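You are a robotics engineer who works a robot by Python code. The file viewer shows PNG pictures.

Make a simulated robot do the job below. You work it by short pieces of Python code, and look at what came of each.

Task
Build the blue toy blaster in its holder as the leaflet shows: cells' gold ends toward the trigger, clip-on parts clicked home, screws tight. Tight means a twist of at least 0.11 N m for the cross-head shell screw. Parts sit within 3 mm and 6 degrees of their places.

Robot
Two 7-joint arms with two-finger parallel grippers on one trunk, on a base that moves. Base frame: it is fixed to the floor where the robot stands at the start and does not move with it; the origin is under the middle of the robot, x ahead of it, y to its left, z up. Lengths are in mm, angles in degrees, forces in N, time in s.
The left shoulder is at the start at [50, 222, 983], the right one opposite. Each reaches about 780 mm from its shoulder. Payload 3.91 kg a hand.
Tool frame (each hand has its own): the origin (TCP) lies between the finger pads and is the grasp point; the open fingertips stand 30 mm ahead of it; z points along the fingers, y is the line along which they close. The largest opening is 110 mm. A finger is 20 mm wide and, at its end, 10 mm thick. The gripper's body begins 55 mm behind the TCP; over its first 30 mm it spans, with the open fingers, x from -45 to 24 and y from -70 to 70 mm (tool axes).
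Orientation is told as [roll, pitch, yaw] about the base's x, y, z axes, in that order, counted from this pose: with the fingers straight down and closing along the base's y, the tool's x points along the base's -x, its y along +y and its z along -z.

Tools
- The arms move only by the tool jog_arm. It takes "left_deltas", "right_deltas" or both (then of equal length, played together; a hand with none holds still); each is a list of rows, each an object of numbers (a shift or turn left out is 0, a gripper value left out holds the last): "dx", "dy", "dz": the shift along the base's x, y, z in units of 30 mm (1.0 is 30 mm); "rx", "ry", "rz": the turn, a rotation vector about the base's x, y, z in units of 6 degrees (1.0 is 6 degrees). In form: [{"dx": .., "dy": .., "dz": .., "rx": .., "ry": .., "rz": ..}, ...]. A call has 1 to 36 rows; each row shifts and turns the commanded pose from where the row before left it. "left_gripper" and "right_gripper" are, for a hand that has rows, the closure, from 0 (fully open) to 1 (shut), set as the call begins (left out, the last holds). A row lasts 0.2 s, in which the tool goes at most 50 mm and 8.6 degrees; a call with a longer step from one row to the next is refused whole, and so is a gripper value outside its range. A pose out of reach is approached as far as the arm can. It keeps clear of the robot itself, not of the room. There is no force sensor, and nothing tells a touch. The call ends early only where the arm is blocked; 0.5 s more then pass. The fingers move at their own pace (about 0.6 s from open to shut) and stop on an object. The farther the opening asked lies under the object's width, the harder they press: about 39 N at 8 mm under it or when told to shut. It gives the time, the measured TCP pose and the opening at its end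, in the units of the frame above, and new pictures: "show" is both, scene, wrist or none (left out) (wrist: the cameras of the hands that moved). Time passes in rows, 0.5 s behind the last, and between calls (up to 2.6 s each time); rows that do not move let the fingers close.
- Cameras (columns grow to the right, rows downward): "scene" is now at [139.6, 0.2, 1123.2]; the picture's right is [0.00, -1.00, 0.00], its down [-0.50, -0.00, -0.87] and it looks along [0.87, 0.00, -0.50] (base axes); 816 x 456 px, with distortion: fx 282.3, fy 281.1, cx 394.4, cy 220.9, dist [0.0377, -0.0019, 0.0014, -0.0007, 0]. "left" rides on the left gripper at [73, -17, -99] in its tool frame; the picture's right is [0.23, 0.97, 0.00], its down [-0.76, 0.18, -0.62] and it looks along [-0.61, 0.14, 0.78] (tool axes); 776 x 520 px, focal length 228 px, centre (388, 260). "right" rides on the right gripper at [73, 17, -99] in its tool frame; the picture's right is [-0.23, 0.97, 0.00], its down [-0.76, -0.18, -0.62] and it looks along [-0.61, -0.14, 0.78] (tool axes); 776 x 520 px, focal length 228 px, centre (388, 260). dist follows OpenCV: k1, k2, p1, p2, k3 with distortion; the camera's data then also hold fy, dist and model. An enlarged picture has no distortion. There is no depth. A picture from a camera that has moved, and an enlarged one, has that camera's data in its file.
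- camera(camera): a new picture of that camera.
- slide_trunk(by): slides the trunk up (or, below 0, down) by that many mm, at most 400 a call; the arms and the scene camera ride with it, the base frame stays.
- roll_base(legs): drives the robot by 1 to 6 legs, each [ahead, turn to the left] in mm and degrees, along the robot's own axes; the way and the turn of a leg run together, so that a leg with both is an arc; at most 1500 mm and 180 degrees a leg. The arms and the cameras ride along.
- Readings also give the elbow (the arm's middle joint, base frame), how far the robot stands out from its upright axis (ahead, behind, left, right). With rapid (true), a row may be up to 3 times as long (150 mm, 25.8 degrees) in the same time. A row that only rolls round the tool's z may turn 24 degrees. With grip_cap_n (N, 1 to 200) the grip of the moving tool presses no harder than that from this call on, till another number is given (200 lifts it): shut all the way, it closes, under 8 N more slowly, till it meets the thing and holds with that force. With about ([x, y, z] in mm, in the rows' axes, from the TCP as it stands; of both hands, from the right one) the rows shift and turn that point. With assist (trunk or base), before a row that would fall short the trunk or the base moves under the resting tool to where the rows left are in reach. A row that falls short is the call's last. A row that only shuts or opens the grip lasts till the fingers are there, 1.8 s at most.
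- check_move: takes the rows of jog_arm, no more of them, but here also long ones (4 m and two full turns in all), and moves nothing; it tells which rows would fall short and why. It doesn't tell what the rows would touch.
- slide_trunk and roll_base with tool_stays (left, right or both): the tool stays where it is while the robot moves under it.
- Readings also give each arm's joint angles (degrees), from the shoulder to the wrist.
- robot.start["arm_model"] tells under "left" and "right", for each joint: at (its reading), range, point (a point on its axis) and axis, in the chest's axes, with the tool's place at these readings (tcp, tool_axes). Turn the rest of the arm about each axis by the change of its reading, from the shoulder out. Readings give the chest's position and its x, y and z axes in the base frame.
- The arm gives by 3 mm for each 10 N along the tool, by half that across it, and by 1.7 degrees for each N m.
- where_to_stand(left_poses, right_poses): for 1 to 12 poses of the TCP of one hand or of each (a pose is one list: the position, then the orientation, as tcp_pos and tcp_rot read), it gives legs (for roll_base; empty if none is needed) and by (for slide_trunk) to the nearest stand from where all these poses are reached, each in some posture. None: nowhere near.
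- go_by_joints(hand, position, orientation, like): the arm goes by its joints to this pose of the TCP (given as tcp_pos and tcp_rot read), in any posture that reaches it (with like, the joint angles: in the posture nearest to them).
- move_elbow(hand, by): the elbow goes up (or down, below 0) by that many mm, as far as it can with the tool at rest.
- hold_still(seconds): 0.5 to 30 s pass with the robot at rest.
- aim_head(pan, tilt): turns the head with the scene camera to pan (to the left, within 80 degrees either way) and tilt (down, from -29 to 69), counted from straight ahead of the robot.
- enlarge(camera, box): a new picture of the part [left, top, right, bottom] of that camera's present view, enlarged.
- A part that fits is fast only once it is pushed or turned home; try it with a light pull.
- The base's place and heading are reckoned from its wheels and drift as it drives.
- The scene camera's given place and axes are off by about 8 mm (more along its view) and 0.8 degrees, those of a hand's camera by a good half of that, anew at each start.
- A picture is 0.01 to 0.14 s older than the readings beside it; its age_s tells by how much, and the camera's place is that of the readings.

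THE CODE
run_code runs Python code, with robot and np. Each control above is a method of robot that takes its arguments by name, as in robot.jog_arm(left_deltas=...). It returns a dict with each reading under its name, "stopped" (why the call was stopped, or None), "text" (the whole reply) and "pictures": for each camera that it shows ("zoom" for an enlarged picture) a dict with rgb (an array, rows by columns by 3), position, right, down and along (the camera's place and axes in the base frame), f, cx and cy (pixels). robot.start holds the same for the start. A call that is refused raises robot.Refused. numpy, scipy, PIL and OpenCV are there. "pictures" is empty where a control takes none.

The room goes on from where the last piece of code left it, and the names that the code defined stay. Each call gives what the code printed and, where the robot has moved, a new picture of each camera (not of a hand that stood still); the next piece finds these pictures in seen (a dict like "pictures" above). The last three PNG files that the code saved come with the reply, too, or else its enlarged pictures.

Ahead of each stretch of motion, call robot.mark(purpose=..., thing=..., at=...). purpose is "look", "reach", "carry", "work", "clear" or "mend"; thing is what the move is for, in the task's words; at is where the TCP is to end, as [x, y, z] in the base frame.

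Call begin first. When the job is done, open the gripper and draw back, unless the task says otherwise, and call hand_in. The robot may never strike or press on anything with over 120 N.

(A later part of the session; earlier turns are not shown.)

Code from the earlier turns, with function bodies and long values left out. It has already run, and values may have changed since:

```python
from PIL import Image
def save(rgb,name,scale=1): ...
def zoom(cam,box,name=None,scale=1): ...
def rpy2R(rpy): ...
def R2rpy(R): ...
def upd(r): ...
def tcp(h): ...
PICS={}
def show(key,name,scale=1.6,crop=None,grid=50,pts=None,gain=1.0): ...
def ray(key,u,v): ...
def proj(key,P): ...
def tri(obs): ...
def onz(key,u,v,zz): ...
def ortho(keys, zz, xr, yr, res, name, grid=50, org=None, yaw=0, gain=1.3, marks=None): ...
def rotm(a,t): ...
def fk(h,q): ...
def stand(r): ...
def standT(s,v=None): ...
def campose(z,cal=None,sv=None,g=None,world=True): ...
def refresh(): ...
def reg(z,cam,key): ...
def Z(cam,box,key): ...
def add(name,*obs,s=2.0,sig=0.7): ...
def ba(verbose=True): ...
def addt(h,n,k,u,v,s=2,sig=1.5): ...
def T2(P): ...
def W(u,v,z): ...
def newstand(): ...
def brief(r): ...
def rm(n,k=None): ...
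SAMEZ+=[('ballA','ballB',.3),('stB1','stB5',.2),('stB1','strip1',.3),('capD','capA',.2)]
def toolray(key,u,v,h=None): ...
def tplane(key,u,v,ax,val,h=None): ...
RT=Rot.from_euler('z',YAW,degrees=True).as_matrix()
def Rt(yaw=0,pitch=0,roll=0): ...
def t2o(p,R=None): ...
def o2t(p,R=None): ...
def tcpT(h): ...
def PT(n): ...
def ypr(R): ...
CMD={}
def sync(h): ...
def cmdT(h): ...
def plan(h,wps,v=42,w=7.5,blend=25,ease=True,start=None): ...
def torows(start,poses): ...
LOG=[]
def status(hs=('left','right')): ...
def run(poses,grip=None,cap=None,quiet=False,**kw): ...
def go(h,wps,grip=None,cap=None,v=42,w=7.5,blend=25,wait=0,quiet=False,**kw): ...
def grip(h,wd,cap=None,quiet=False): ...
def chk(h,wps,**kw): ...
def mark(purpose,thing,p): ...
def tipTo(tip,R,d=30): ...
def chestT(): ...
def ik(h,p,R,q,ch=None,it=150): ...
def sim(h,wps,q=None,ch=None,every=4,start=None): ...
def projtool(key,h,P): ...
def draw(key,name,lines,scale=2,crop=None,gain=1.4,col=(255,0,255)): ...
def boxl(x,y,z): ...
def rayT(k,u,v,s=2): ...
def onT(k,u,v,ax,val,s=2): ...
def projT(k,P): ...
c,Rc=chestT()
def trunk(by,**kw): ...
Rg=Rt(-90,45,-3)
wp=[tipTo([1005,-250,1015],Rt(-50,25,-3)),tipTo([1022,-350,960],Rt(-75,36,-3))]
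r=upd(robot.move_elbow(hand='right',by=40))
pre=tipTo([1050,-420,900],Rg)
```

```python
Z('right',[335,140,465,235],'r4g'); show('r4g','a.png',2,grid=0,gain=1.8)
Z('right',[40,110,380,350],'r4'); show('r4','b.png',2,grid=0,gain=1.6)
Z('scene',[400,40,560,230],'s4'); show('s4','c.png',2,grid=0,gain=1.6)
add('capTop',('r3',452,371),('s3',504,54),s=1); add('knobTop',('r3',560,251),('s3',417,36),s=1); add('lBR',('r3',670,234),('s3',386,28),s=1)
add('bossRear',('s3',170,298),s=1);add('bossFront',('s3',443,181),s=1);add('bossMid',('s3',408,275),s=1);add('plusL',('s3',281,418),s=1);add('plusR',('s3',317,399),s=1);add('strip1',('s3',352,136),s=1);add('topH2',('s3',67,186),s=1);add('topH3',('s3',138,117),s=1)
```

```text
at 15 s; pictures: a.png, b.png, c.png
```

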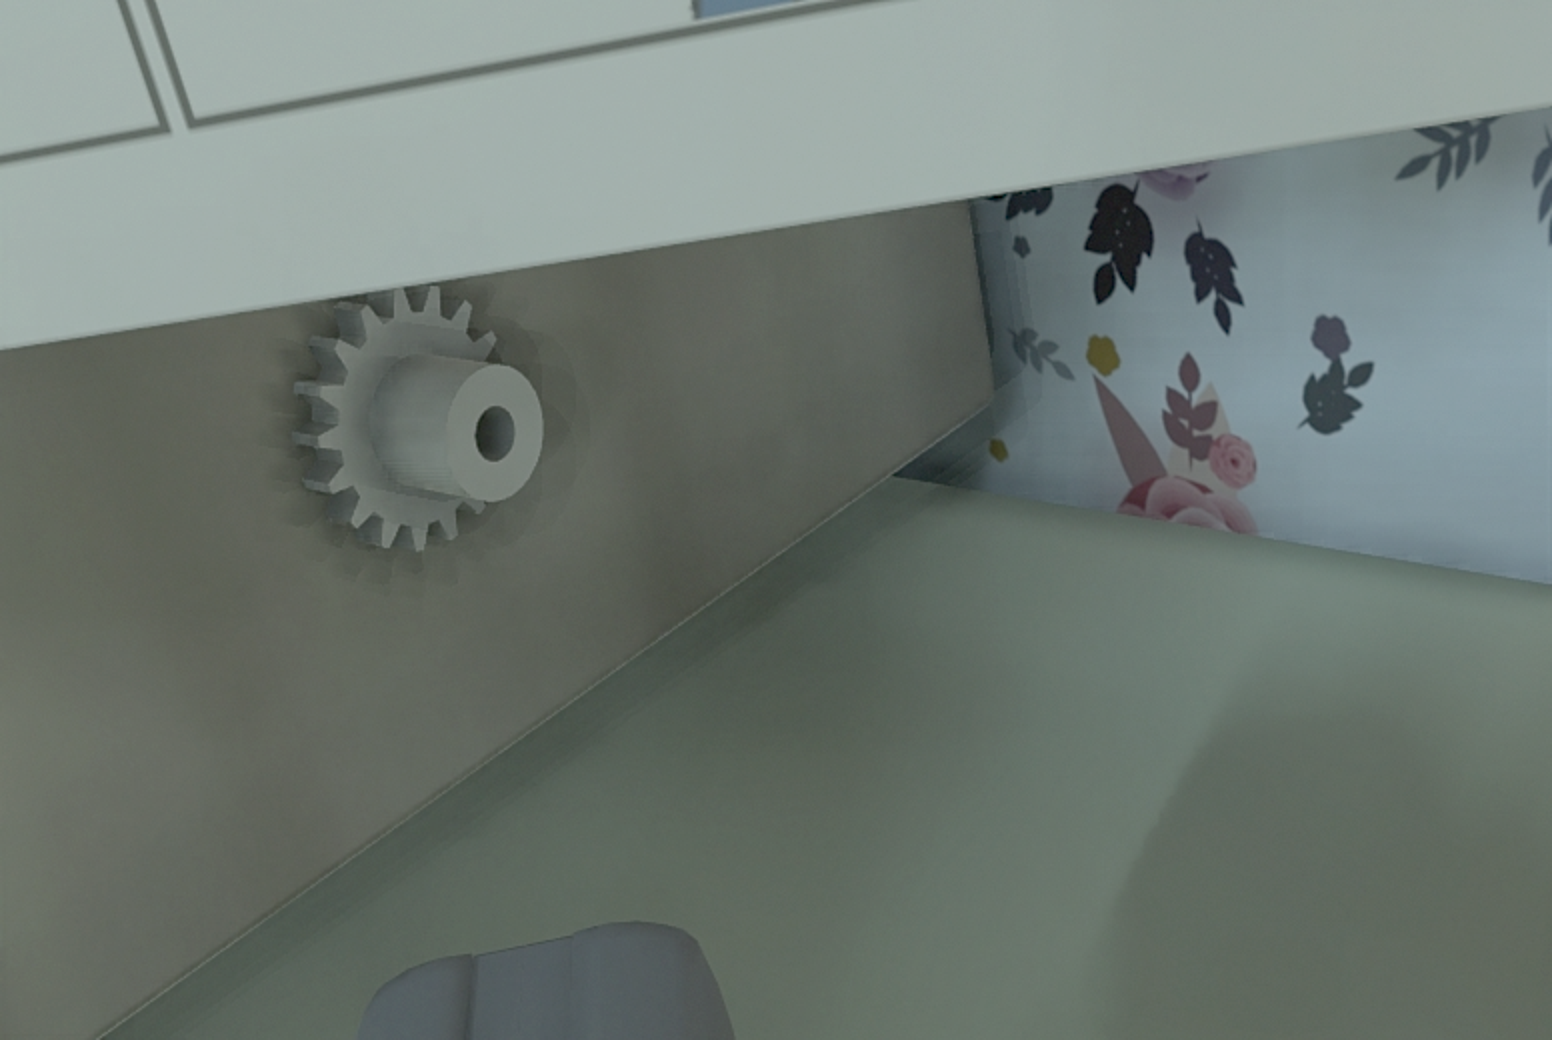

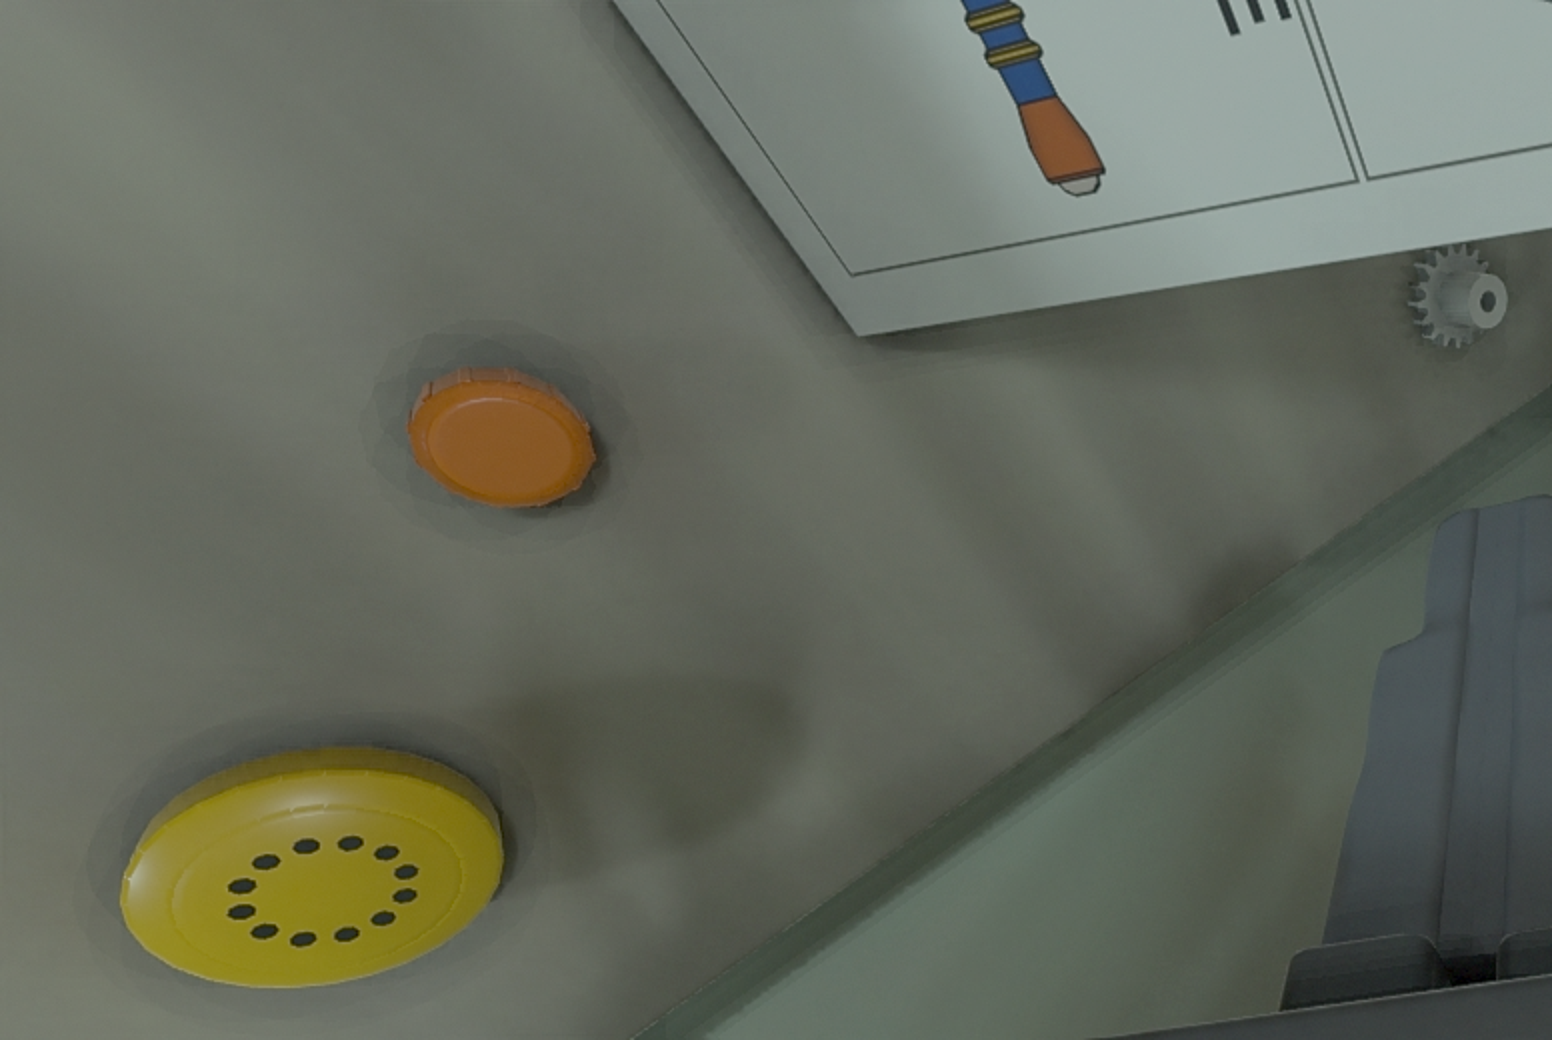

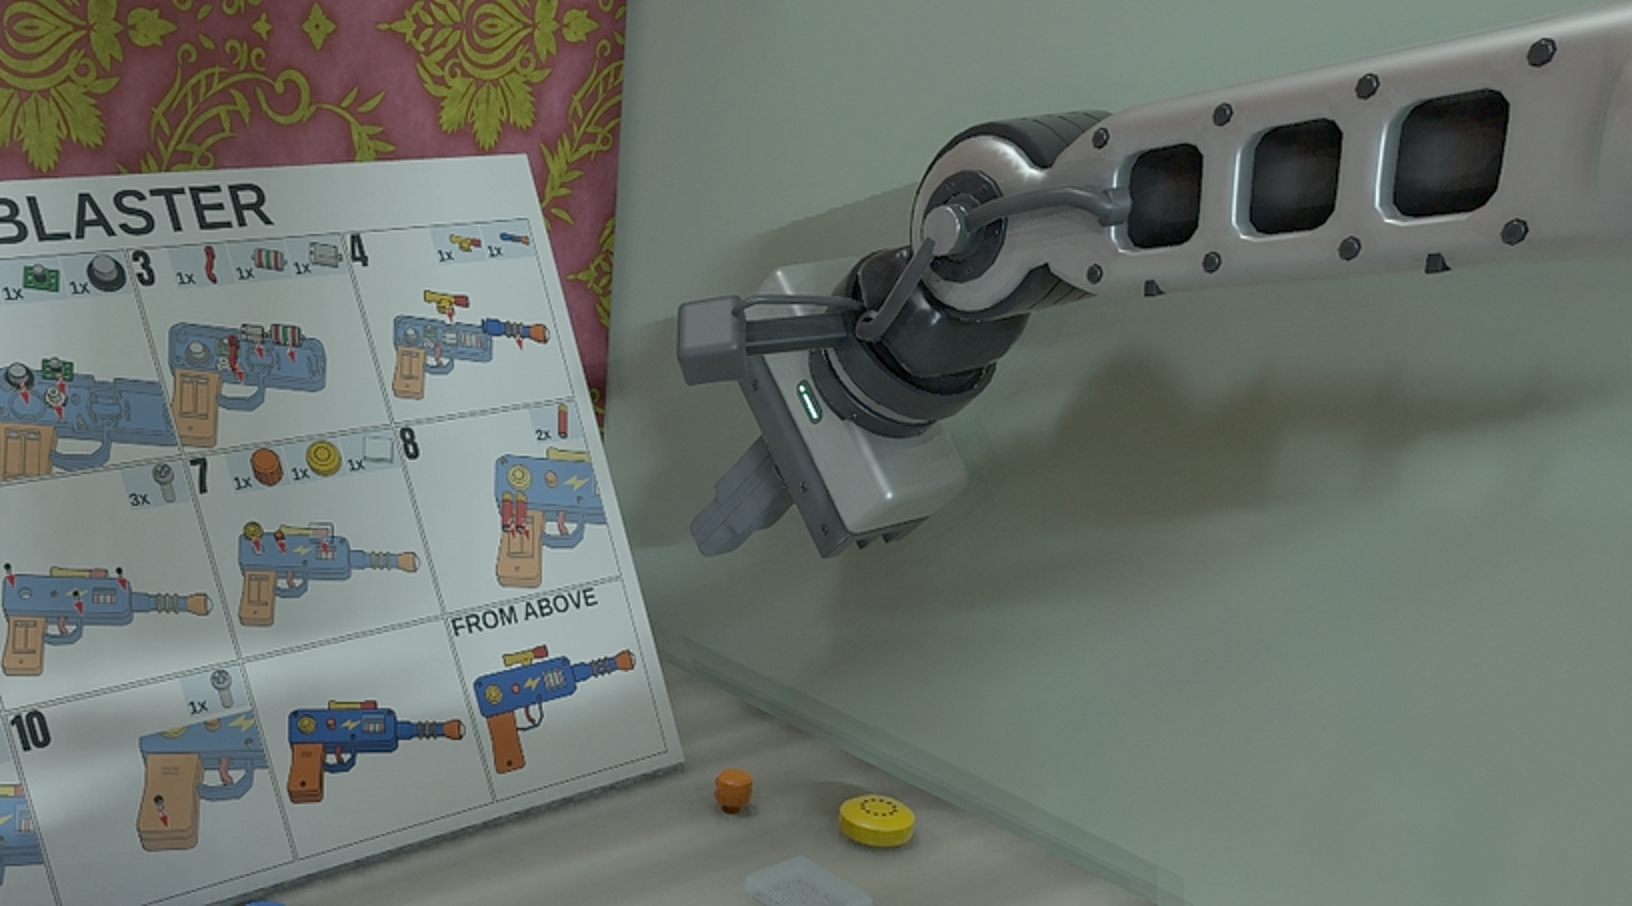

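```python
add('capTop',('r4',326,891),('s4',879,806));add('knobTop',('r4',504,443),('s4',733,775));add('lBR',('r4',861,335),('s4',684,763))
add('lTR',('s4',528,155));add('lFA',('s4',445,618));add('lc8',('s4',398,425))
add('lmidR',('r4',1362,180),('r4g',181,128),('s4',620,577),('r3f',262*2,91*2));add('linR',('r4',853,274),('s4',667,751),('r3',678*2,217*2),('r1c',717*1.25,536*1.25))
add('gearTop',('r4g',495,433),('sg',484/.75,476/.75))
addt('right','ctip','r4g',523,945) if False else None
ba()
for n in('gearTop','lBR','lTR','lmidR','linR','capTop','knobTop','bossFront','pinGear','pcbC1'): print(n,PT(n))
g=PT('gearTop')
print('hub r',[np.linalg.norm(onT('r4g',u,v,2,g[2])-g) for u,v in[(497,365),(493,501),(543,432),(446,435)]],'hole',[np.linalg.norm(onT('r4g',u,v,2,g[2])-g) for u,v in[(497,406),(494,461)]])
for zz in(803,804,805,806): 
    q=np.array([onT('r4g',u,v,2,zz) for u,v in[(435,287),(418,550),(302,388),(300,438),(494,335),(452,541)]]); print(zz,np.linalg.norm(q[:,:2]-g[:2],axis=1))
print('cup edge',onT('r4g',893,476,0,1215),onT('r4g',1550,585,0,1215),onT('s4',627,0,0,1215),onT('s4',607,400,0,1215), 'table corner',onT('r4g',993,402,2,800))
print('fingertip',[tplane('r4g',u,v,0,10) for u,v in[(523,946),(472,956),(573,935),(372,1000),(700,945)]])
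```

```text
rms 0.58 it 10
scene [-0.22 -0.47  0.9 ] [-6.94  4.35 -2.95] sd [0.08 0.08 0.08] [0.8  0.72 0.72]
left [0.18 0.06 0.12] [2.87 0.44 5.69] sd [0.1  0.09 0.08] [0.72 0.78 0.88]
right [-0.27  0.11  0.36] [ 3.95 -8.2   1.49] sd [0.09 0.08 0.09] [0.64 0.65 0.81]
stand 1 [-5.29  2.94  0.18] [0.93 0.85 0.06]
gearTop [1121.88 -424.3   814.88]
lBR [1006.43 -377.28  804.91]
lTR [1152.59 -375.88 1065.29]
lmidR [1053.93 -368.34  886.65]
linR [1009.91 -367.97  811.77]
capTop [ 910.9  -406.94  814.2 ]
knobTop [ 962.76 -368.28  817.59]
bossFront [ 804.42 -245.54  828.2 ]
pinGear [ 766.57 -128.55  827.96]
pcbC1 [845.36 165.81 802.3 ]
hub r [np.float64(5.908261081942676), np.float64(6.073507051128109), np.float64(6.0397020149806915), np.float64(5.951927214563644)] hole [np.float64(2.3524228775093983), np.float64(2.494416590842295)]
803 [11.96 12.27 13.58 13.55 12.5  12.77]
804 [11.89 12.04 14.35 14.3  11.86 12.26]
805 [11.87 11.88 15.12 15.05 11.25 11.8 ]
806 [11.91 11.77 15.89 15.81 10.68 11.39]
cup edge [1215.   -478.85  774.05] [1215.   -478.95  868.37] [1215.   -478.57 1130.44] [1215.   -479.6   929.94] table corner [1207.29 -462.19  800.  ]
fingertip [array([ 10.  ,  21.99, -39.09]), array([ 10.  ,  18.6 , -39.26]), array([ 10.  ,  25.3 , -38.83]), array([ 10.  ,  11.8 , -41.52]), array([ 10.  ,  32.93, -41.08])]
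at 15 s; pictures: none, as the robot has not moved
```

```python
print('fingertip',[tplane('r4g',u/2,v/2,0,10).round(1) for u,v in[(523,946),(472,956),(573,935),(372,1000),(700,945),(735,1038)]])
cr=np.array([-0.23,0.97,0]);cd=np.array([-0.76,-0.18,-0.62]);ca=np.array([-0.61,-0.14,0.78]);Rc_=np.array([cr,cd,ca]).T
def cube(back=(7,28),hs=12): return [np.array([73,17,-99])+b@Rc_.T for b in boxl((-hs,hs),(-hs,hs),(-back[1],-back[0]))]
a=draw('s2h',None,[projtool('s2h','right',b) for b in cube()],3,crop=(420,80,680,280))
Z('scene',[455,85,530,160],'s4h')
b=draw('s4h',None,[projtool('s4h','right',b) for b in cube()]+[(projtool('s4h','right',b),(255,255,0)) for b in boxl((-24,24),(-53,53),(-103,-56))+boxl((-10,10),(-8,8),(10,30))],2,crop=(150,0,650,453))
im=Image.new('RGB',(a.width+b.width,max(a.height,b.height)));im.paste(a,(0,0));im.paste(b,(a.width,0));im.save('a.png')
def dense(lines,n=25): return np.concatenate([np.linspace(L[i],L[i+1],n) for L in lines for i in range(len(L)-1)])
HB=dense(boxl((-24,24),(-53,53),(-103,-56))+boxl((-45,0),(-20,20),(-103,-56))); HC=dense(cube()+[np.array([[30,7,-120],[75,17,-120.]])])
th=np.linspace(0,2*np.pi,30); HW=np.concatenate([np.c_[r*np.cos(th),r*np.sin(th),np.full(30,z)] for r,z in[(36,-105),(36,-130),(40,-160),(50,-190)]])
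l0=PT('lBR'); lup=(PT('lTR')-l0); lup[1]=0; lup/=np.linalg.norm(lup); ln=np.array([lup[2],0,-lup[0]])
def clear(p,R):
    o=[]
    for H in(HB,HC,HW):
        P=p+H@R.T; d=(P-l0)@ln; dv=P[:,1]+376.5
        o.append(np.min(np.where((d<0)&(dv<0),np.hypot(d,dv),np.maximum(-d,-dv))))
    P=p+np.r_[HB,HC,HW]@R.T
    return np.round(o,1),round(P[:,1].min()+478.5,1),round(P[:,2].min()-800,1)
for th_ in(35,40,45):
    for lean in(-2,0,2):
        R=Rt(-90,90-th_,lean); t=np.radians(th_); tip=np.array([1128+10*np.cos(t)+12*np.sin(t),-421,815-10*np.sin(t)+12*np.cos(t)]); print(th_,lean,tip,clear(*tipTo(tip,R)))
```

```text
fingertip [array([10. ,  2.2, 29.1]), array([10. , -0.7, 29.2]), array([10. ,  5. , 29.1]), array([10. , -6.3, 26.7]), array([10. , 12.1, 25.3]), array([10. , 13.6, 15.5])]
35 -2 [1143.07 -421.    819.09] (array([16.4,  8.1, 20.6]), np.float64(15.5), np.float64(24.5))
35 0 [1143.07 -421.    819.09] (array([20.5, 11. , 23.3]), np.float64(7.8), np.float64(25.0))
35 2 [1143.07 -421.    819.09] (array([23.5, 13.9, 26.5]), np.float64(0.1), np.float64(24.5))
40 -2 [1143.37 -421.    817.76] (array([16.1,  2.9, 17.1]), np.float64(15.5), np.float64(31.9))
40 0 [1143.37 -421.    817.76] (array([20.5,  5.8, 20.4]), np.float64(7.8), np.float64(32.4))
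40 2 [1143.37 -421.    817.76] (array([23.5,  8.6, 23.8]), np.float64(0.1), np.float64(31.9))
45 -2 [1143.56 -421.    816.41] (array([15.9, -3.1, 12.9]), np.float64(15.5), np.float64(39.1))
45 0 [1143.56 -421.    816.41] (array([20.5, -0.3, 16.8]), np.float64(7.8), np.float64(39.7))
45 2 [1143.56 -421.    816.41] (array([23.5,  2.5, 20.6]), np.float64(0.1), np.float64(39.1))
at 15 s; pictures: a.png
```

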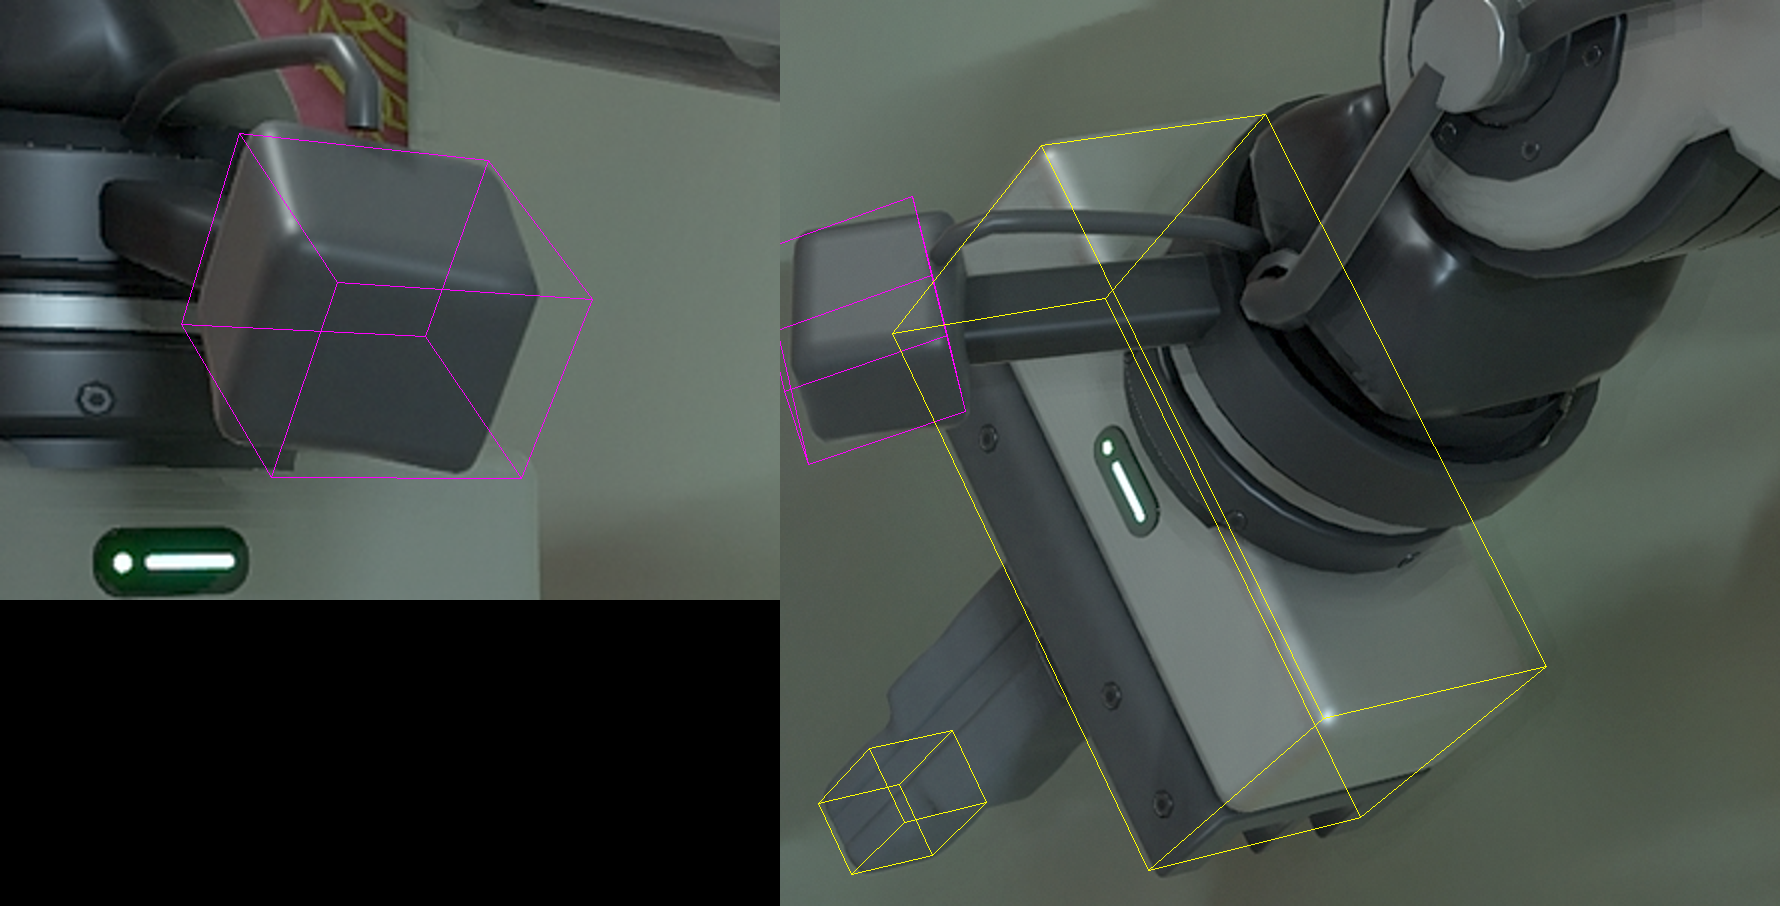

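```python
def Rh(th,lean=-0.5): return Rt(-90,90-th,lean)
t=np.radians(37); zd=np.array([np.cos(t),0,-np.sin(t)]); yd=np.array([np.sin(t),0,np.cos(t)])
tipF=np.array([1128,-422,815])+10*zd+12.5*yd
wp=[tipTo(tipF-50*zd+[0,0,3],Rh(37)),tipTo(tipF,Rh(37))]
drag=[tipTo([1137,-423,813.5],Rh(39)),tipTo([1095,-423,812],Rh(52)),tipTo([1000,-423,809.5],Rh(80))]
for p,R in plan('right',wp+drag,v=15,w=4): 
    pt,Rr=o2t(p,R); print((pt+30*Rr[:,2]).round(0),*clear(pt,Rr),end=' | ')
print(); sim('right',wp+drag,every=2); chk('right',wp+drag)
```

```text
[1056. -420.  894.] [ 70.4 111.  123.3] 17.7 115.1 | [1067. -420.  885.] [ 59.3  99.5 111.6] 16.5 103.1 | [1078. -421.  875.] [48.6 88.  99.9] 14.5 91.0 | [1088. -421.  866.] [38.5 76.3 88.1] 12.2 79.0 | [1099. -422.  857.] [29.4 64.6 76. ] 10.0 67.1 | [1110. -422.  847.] [22.3 51.6 63.2] 8.9 56.6 | [1121. -422.  838.] [20.7 37.6 49.6] 8.7 47.3 | [1130. -422.  829.] [20.7 24.9 37.4] 8.6 38.3 | [1134. -422.  822.] [20.9 18.2 31.2] 8.3 31.1 | [1130. -423.  816.] [21.2 15.4 29.5] 8.0 31.3 | [1120. -423.  813.] [21.5 18.6 33.5] 7.8 34.9 | [1108. -423.  812.] [21.6 24.5 39.5] 7.7 40.7 | [1095. -423.  812.] [21.6 30.3 45.1] 7.7 46.5 | [1083. -423.  811.] [21.7 35.6 50.2] 7.7 52.2 | [1070. -423.  811.] [21.7 40.6 54.8] 7.7 57.7 | [1057. -423.  810.] [21.8 45.4 59.1] 7.7 63.0 | [1044. -423.  810.] [22.3 49.8 63.2] 7.7 68.2 | [1031. -423.  810.] [23.8 54.  66.8] 7.7 73.3 | [1018. -423.  809.] [26.1 58.  70.1] 7.7 78.2 | [1005. -423.  809.] [29.1 61.8 73.1] 7.7 82.9 | [1000. -423.  810.] [30.4 63.3 74.3] 7.7 84.8 | 
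0 [1046. -419.  904.] [-34. 121.  15.  73. -60.  30. -90.] e0.0 elb [ 623. -385. 1083.]
2 [1105. -422.  849.] [ -62.  123.   36.   57.  -48.   22. -105.] e0.0 elb [ 676. -371. 1030.]
4 [1088. -423.  835.] [ -61.  126.   33.   53.  -47.   34. -104.] e0.0 elb [ 685. -362. 1037.]
6 [1046. -423.  837.] [ -55.  127.   28.   54.  -49.   51. -101.] e0.0 elb [ 680. -359. 1055.]
8 [1003. -423.  839.] [ -54.  129.   25.   52.  -48.   67. -101.] e0.0 elb [ 683. -352. 1065.]
9 [ 995. -423.  839.] [ -53.  130.   25.   51.  -48.   70. -102.] e0.0 elb [ 685. -350. 1066.]
every row is in reach
at 15 s; pictures: scene
```

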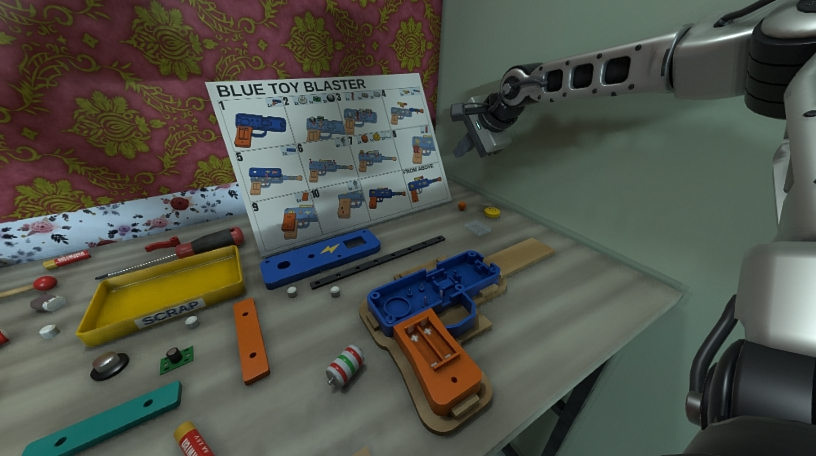

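```python
mark('reach','gear',wp[-1][0])
go('right',wp,v=18,w=4,blend=8)
p,R=tcpT('right'); print('tip',p+30*R[:,2],clear(p,R))
```

```text
right t 17.2 tcp [1120.4 -422.3  835.8] ypr [-90.1  53.1  -0.7] err [ 0.9 -0.5 -1.2] [ 0.  -0.1 -0.2] w 0.0 
   q [-66.8, 128.0, 33.1, 49.1, -30.8, 21.7, -117.1] elb [ 698. -354. 1023.] chest z 962.6
tip [1144.43 -422.64  817.79] (array([20.7,  6.7, 20.6]), np.float64(8.7), np.float64(26.9))
at 17 s; pictures: scene, right
```

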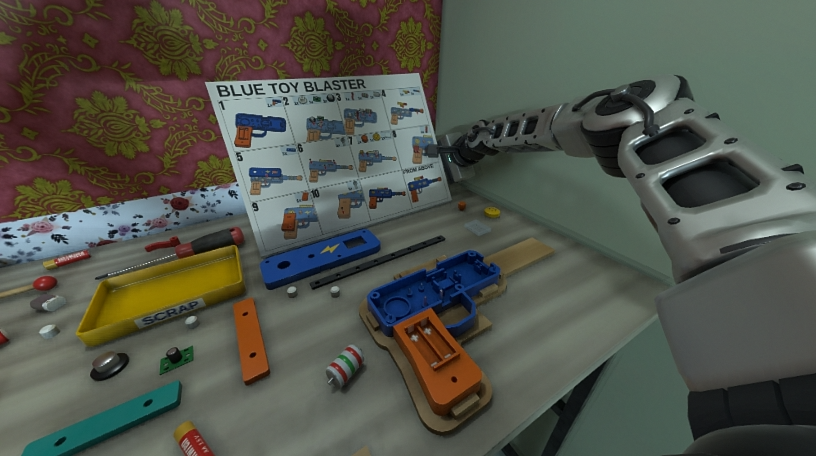

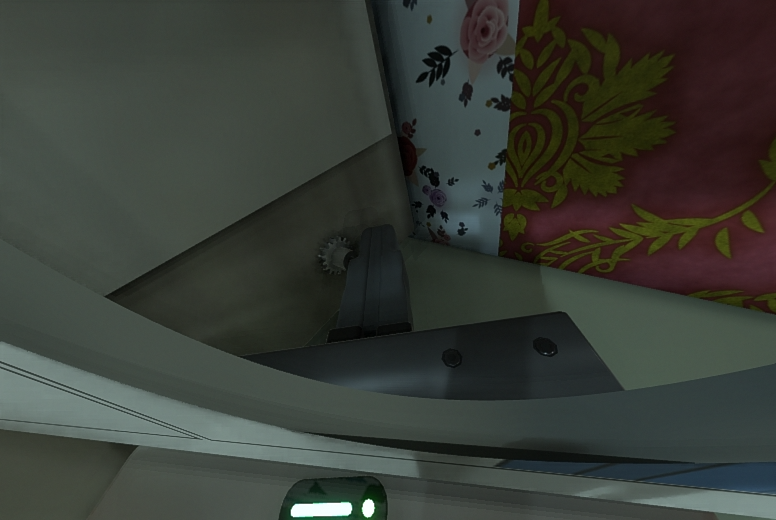

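```python
Z('right',[300,205,420,300],'r5')
g=PT('gearTop')
def circ(c,r,n=40):
    t=np.linspace(0,2*np.pi,n); return np.asarray(c,float)+np.c_[r*np.cos(t),r*np.sin(t),0*t]
draw('r5','a.png',[projT('r5',circ(g,6)),projT('r5',circ([g[0],g[1],803],12))],1.5,gain=1.9)
```

```text
at 17 s; pictures: a.png
```

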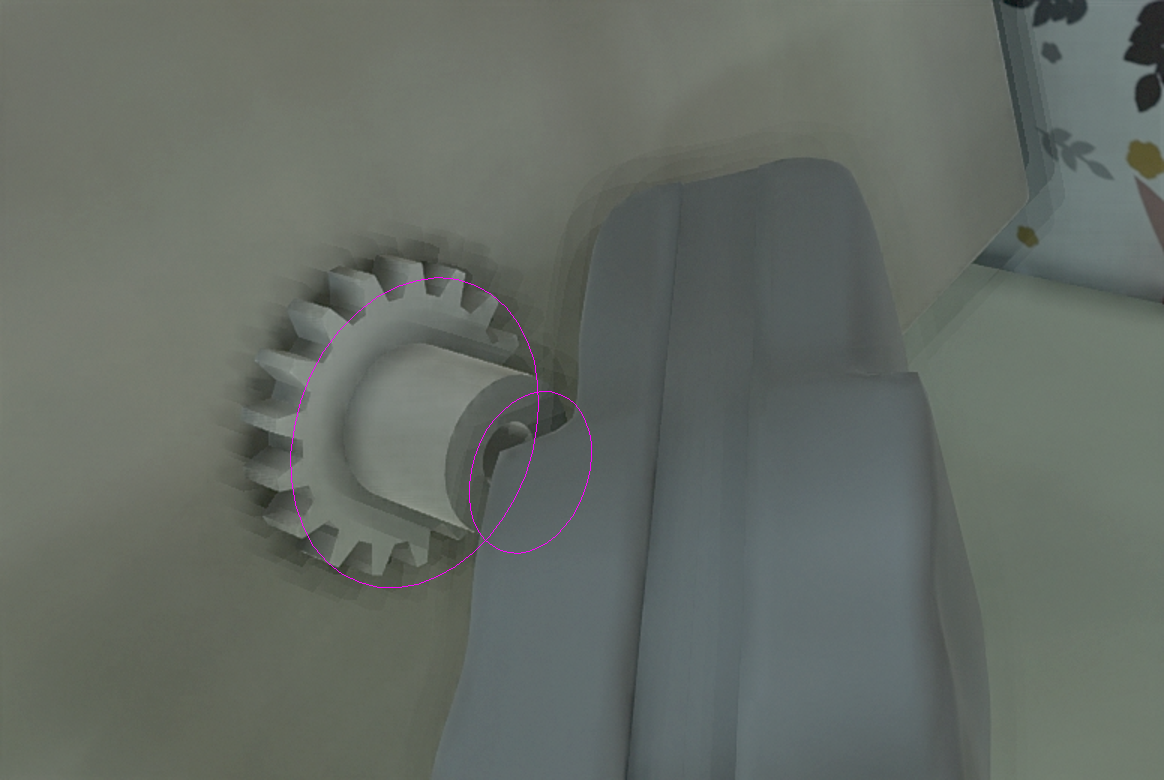

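```python
mark('work','gear',drag[-1][0])
go('right',drag,v=10,w=3.5,blend=3)
```

```text
right t 20.3 tcp [ 995.9 -425.   840.1] ypr [-90.1   9.9  -0.5] err [ 1.1 -2.2  1.1] [-0.   0.1 -0.1] w 0.0 
   q [-52.0, 134.3, 13.6, 49.8, -36.8, 67.1, -105.7] elb [ 694. -336. 1077.] chest z 962.4
at 20 s; pictures: scene, right
```

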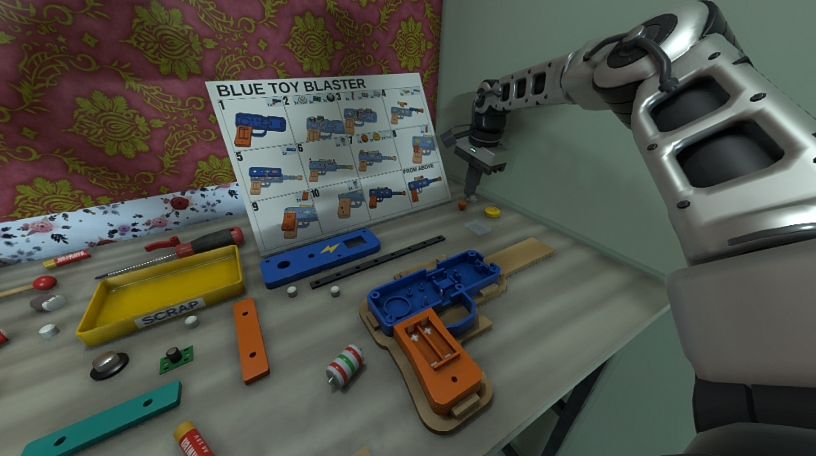

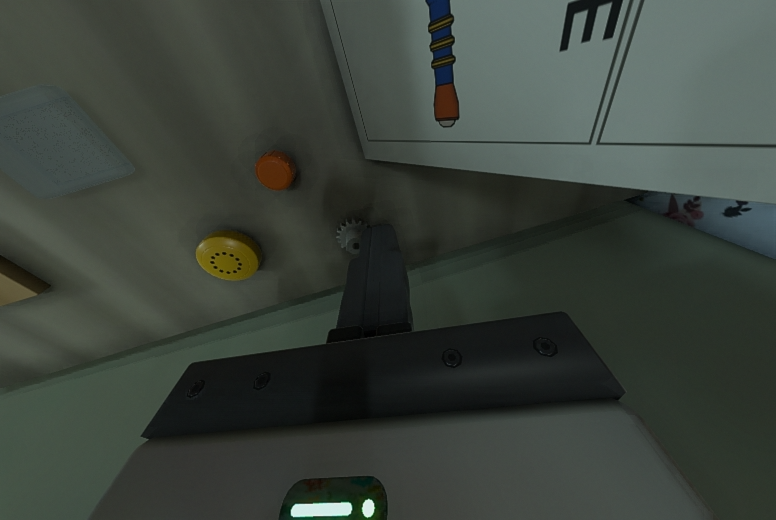

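```python
_Z=Z
def Z(cam,box,key):
    z=_Z(cam,box,key); z['cmd']={h:CMD[h] for h in CMD}; return z
def pix(cam,P):
    z=Z(cam,[0,0,816,456] if cam=='scene' else [0,0,776,520],'_full'+cam)
    q=(np.asarray(P,float)@RT.T-z['p'])@z['R']; x=q[...,:2]/q[...,2:]
    if cam=='scene':
        r2=(x**2).sum(-1,keepdims=True); x=x*(1+0.0377*r2-0.0019*r2**2); return x*[282.3,281.1]+[394.4,220.9]
    return x*228.3+[388,260]
def ZP(cam,P,key,hw=None):
    uv=np.atleast_2d(pix(cam,P)); c=(uv.min(0)+uv.max(0))/2; Wd,Hd=(816,456) if cam=='scene' else (776,520)
    w=max(hw or 0,Wd/12,(np.ptp(uv[:,0])/2+8),(np.ptp(uv[:,1])/2+8)*Wd/Hd); w=min(w,Wd/2); h=w*Hd/Wd
    c=np.clip(c,[w,h],[Wd-w,Hd-h]); return Z(cam,[c[0]-w,c[1]-h,c[0]+w,c[1]+h],key)
def tile(ims,name):
    im=Image.new('RGB',(sum(i.width for i in ims),max(i.height for i in ims))); x=0
    for i in ims: im.paste(i,(x,0)); x+=i.width
    im.save(name)
Z('right',[190,135,410,290],'r6'); draw('r6','a.png',[],2,gain=1.8)
ZP('scene',[985,-410,815],'s6'); draw('s6','b.png',[],2,crop=(200,100,616,350),gain=1.8)
```

```text
at 20 s; pictures: a.png, b.png
```

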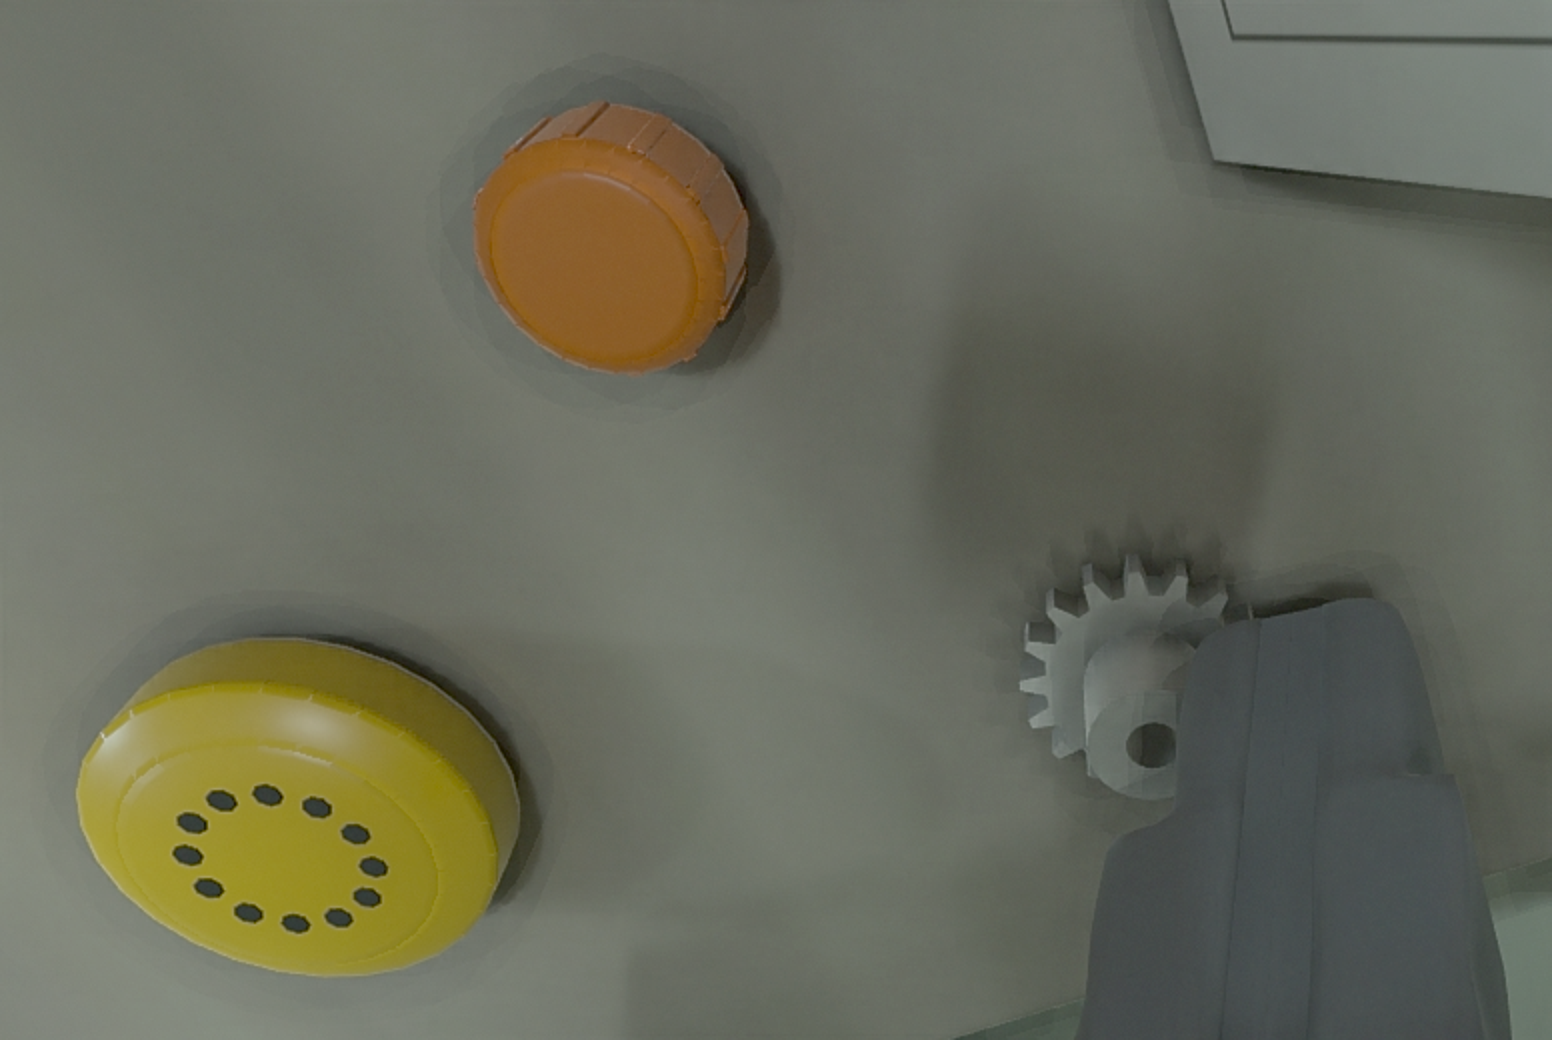

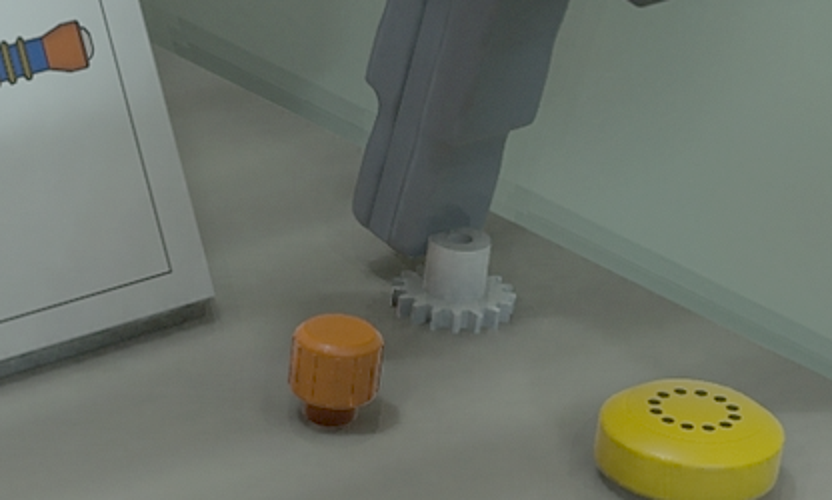

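```python
add('capTop',('r6',281,860),('s6',695+400,410+200));add('knobTop',('r6',595,268),('s6',338+400,328+200));add('lBR',('r6',1214,160),('s6',215+400,296+200));add('linR',('r6',1233,37),('s6',171+400,272+200))
add('gearTop2',('r6',1153,745),('s6',460+400,239+200)); add('gearTop',('r5',509,452),s=1.5,sig=1.5); SAMEZ.append(('gearTop','gearTop2',0.2))
ba()
def truetool(key,h=None):
    """tool pose (table axes) from the hand camera's fitted pose"""
    z=PICS[key]; h=z['cam']; st=z['state']; R,p=campose(z,g=np.zeros(6),world=False)
    Rt_=rpy2R(st[h+'_tcp_rot']); pt=np.array(st[h+'_tcp_pos']); Rc=Rt_.T@R; pc=Rt_.T@(p-pt)
    Rw=z['R']@Rc.T; return RT.T@(z['p']-Rw@pc),RT.T@Rw
print(PT('gearTop2'),PT('gearTop'),PT('capTop'),PT('knobTop'))
for k in('r3','r4','r5','r6'): print(k,truetool(k)[0],o2t(PICS[k]['state']['right_tcp_pos']))
print([o2t(l[2][0]) for l in LOG])
```

```text
rms 0.61 it 11
scene [-0.24 -0.5   0.88] [-7.05  4.51 -2.99] sd [0.08 0.08 0.07] [0.79 0.7  0.7 ]
left [0.2  0.08 0.12] [2.91 0.5  5.8 ] sd [0.1  0.08 0.08] [0.72 0.77 0.86]
right [-0.21  0.11  0.36] [ 4.12 -7.98  1.86] sd [0.08 0.08 0.09] [0.6  0.61 0.72]
stand 1 [-5.31  2.97  0.15] [0.9  0.82 0.06]
 bad knobTop r1c [-1.32  2.01]
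 bad knobTop r6 [ 0.01 -2.34]
 bad knobTop s6 [-0.04  2.28]
 bad ('right', 'f-11') rf0 [-0.82 -4.54]
[ 985.72 -421.27  814.42] [1121.68 -423.98  814.44] [ 910.95 -406.92  813.72] [ 962.66 -368.3   817.49]
r3 [1006.89 -348.48  981.7 ] [1005.85 -349.32  982.3 ]
r4 [1026.63 -418.01  918.86] [1027.59 -418.13  919.3 ]
r5 [1120.31 -423.5   836.65] [1120.18 -422.58  835.8 ]
r6 [ 995.42 -425.52  840.32] [ 995.64 -425.23  840.1 ]
[array([1004.13, -348.23,  984.24]), array([1028.56, -418.23,  921.18]), array([1119.29, -422.04,  837.02]), array([ 994.53, -422.98,  839.04])]
at 20 s; pictures: none, as the robot has not moved
```

```python
g=PT('gearTop2'); Rv=Rt(-90)
tgt=tipTo([g[0],g[1]+1,805.5],Rv)
mark('reach','gear',tgt[0])
go('right',[tipTo([1003,-422,818],Rh(83)),tipTo([995,-421,828],Rh(87))],v=15,quiet=True,blend=4)
go('right',[tipTo([g[0],g[1]+1,826],Rv),tgt],grip=28,v=10,blend=4)
Z('right',[310,190,440,280],'r7'); draw('r7','a.png',[projT('r7',circ(g,6)),projT('r7',circ([g[0],g[1],803],12))],1.5,gain=1.9)
```

```text
right t 22.3 tcp [ 986.9 -421.5  835. ] ypr [-90.   -0.   -0.1] err [ 1.1 -1.2 -0.5] [-0.1  0.  -0. ] w 27.9 
   q [-60.7, 138.7, 15.5, 37.5, -33.6, 80.3, -108.9] elb [ 718. -315. 1058.] chest z 962.4
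at 22 s; pictures: scene, right, a.png
```

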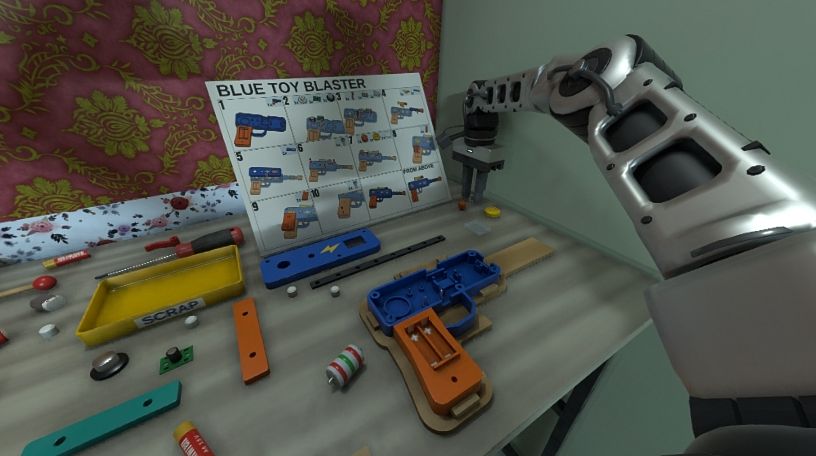

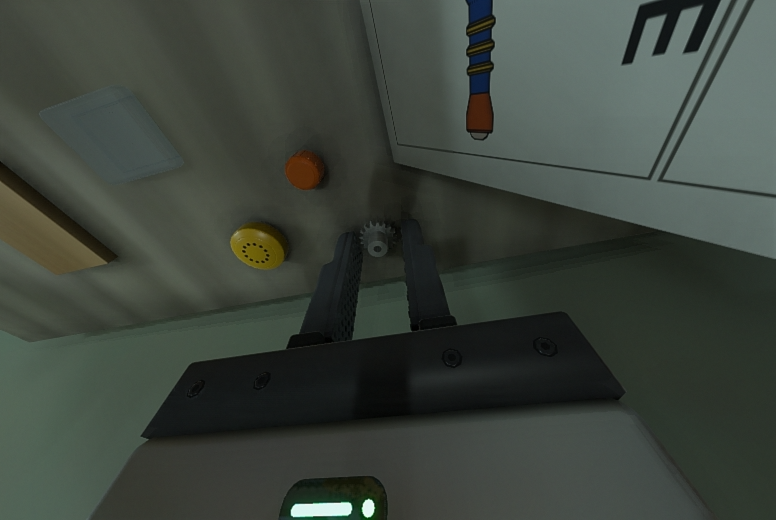

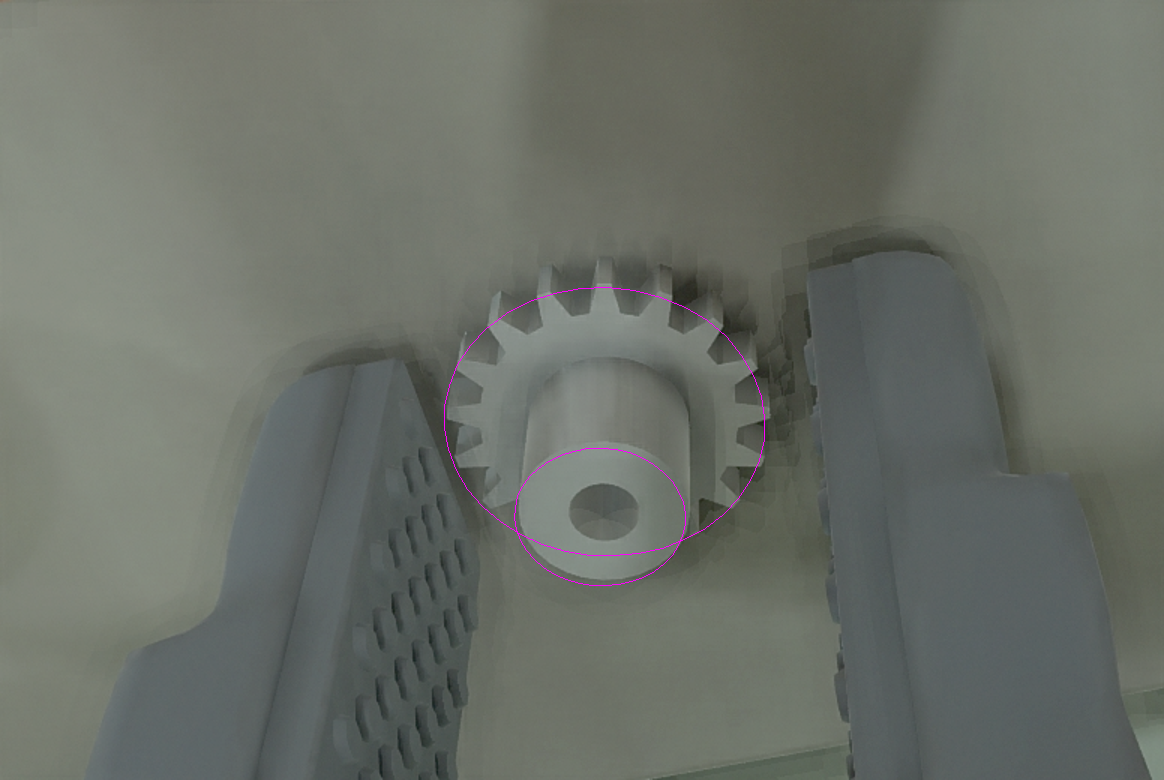

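```python
grip('right',0,cap=15)
Z('right',[310,190,440,280],'r8'); draw('r8','a.png',[],1.5,gain=1.9)
pg=PT('pinGear'); print(pg)
for yaw in(0,-180):
    wp=[tipTo([980,-415,860],Rt(-90)),tipTo([880,-290,900],Rt((yaw-90)/2)),tipTo([pg[0],pg[1],880],Rt(yaw)),tipTo([pg[0],pg[1],842],Rt(yaw))]
    sim('right',wp,every=3); chk('right',wp)
```

```text
right t 24.1 tcp [ 986.9 -421.1  835. ] ypr [-90.   -0.   -0.1] err [ 1.2 -0.8 -0.5] [-0.1  0.  -0. ] w 10.6 
   q [-60.7, 138.7, 15.5, 37.5, -33.6, 80.3, -108.8] elb [ 721. -316. 1058.] chest z 962.4
[ 766.52 -128.44  827.7 ]
0 [ 983. -418.  859.] [ -57.  139.   15.   38.  -34.   83. -109.] e0.0 elb [ 714. -316. 1070.]
3 [ 945. -371.  904.] [ -37.  137.   11.   63.  -41.   81. -112.] e0.0 elb [ 661. -329. 1126.]
6 [ 898. -312.  923.] [ -22.  135.   11.   84.  -47.   80. -118.] e0.0 elb [ 613. -341. 1152.]
9 [ 846. -242.  924.] [ -13.  134.   14.  103.  -49.   78. -124.] e0.0 elb [ 582. -347. 1161.]
12 [ 792. -165.  915.] [ -11.  135.   22.  120.  -48.   74. -128.] e0.0 elb [ 574. -342. 1170.]
15 [ 767. -128.  872.] [ -16.  137.   25.  129.  -52.   65. -127.] e0.0 elb [ 593. -331. 1172.]
every row is in reach
0 [ 983. -418.  859.] [ -57.  139.   15.   38.  -34.   83. -109.] e0.0 elb [ 714. -316. 1070.]
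3 [ 945. -371.  904.] [-36. 139.   7.  63. -37.  79. -82.] e0.0 elb [ 664. -320. 1134.]
6 [ 898. -312.  923.] [-21. 145.  -1.  84. -34.  73. -52.] e0.0 elb [ 617. -305. 1181.]
9 [ 846. -242.  924.] [-11. 147.   1. 103. -35.  69. -17.] e0.0 elb [ 578. -298. 1204.]
12 [ 792. -165.  915.] [ -6. 147.  11. 120. -37.  65.  22.] e0.0 elb [ 558. -296. 1210.]
15 [ 767. -128.  872.] [-11. 147.  17. 129. -43.  57.  44.] e0.0 elb [ 578. -293. 1206.]
every row is in reach
at 24 s; pictures: scene, right, a.png
```

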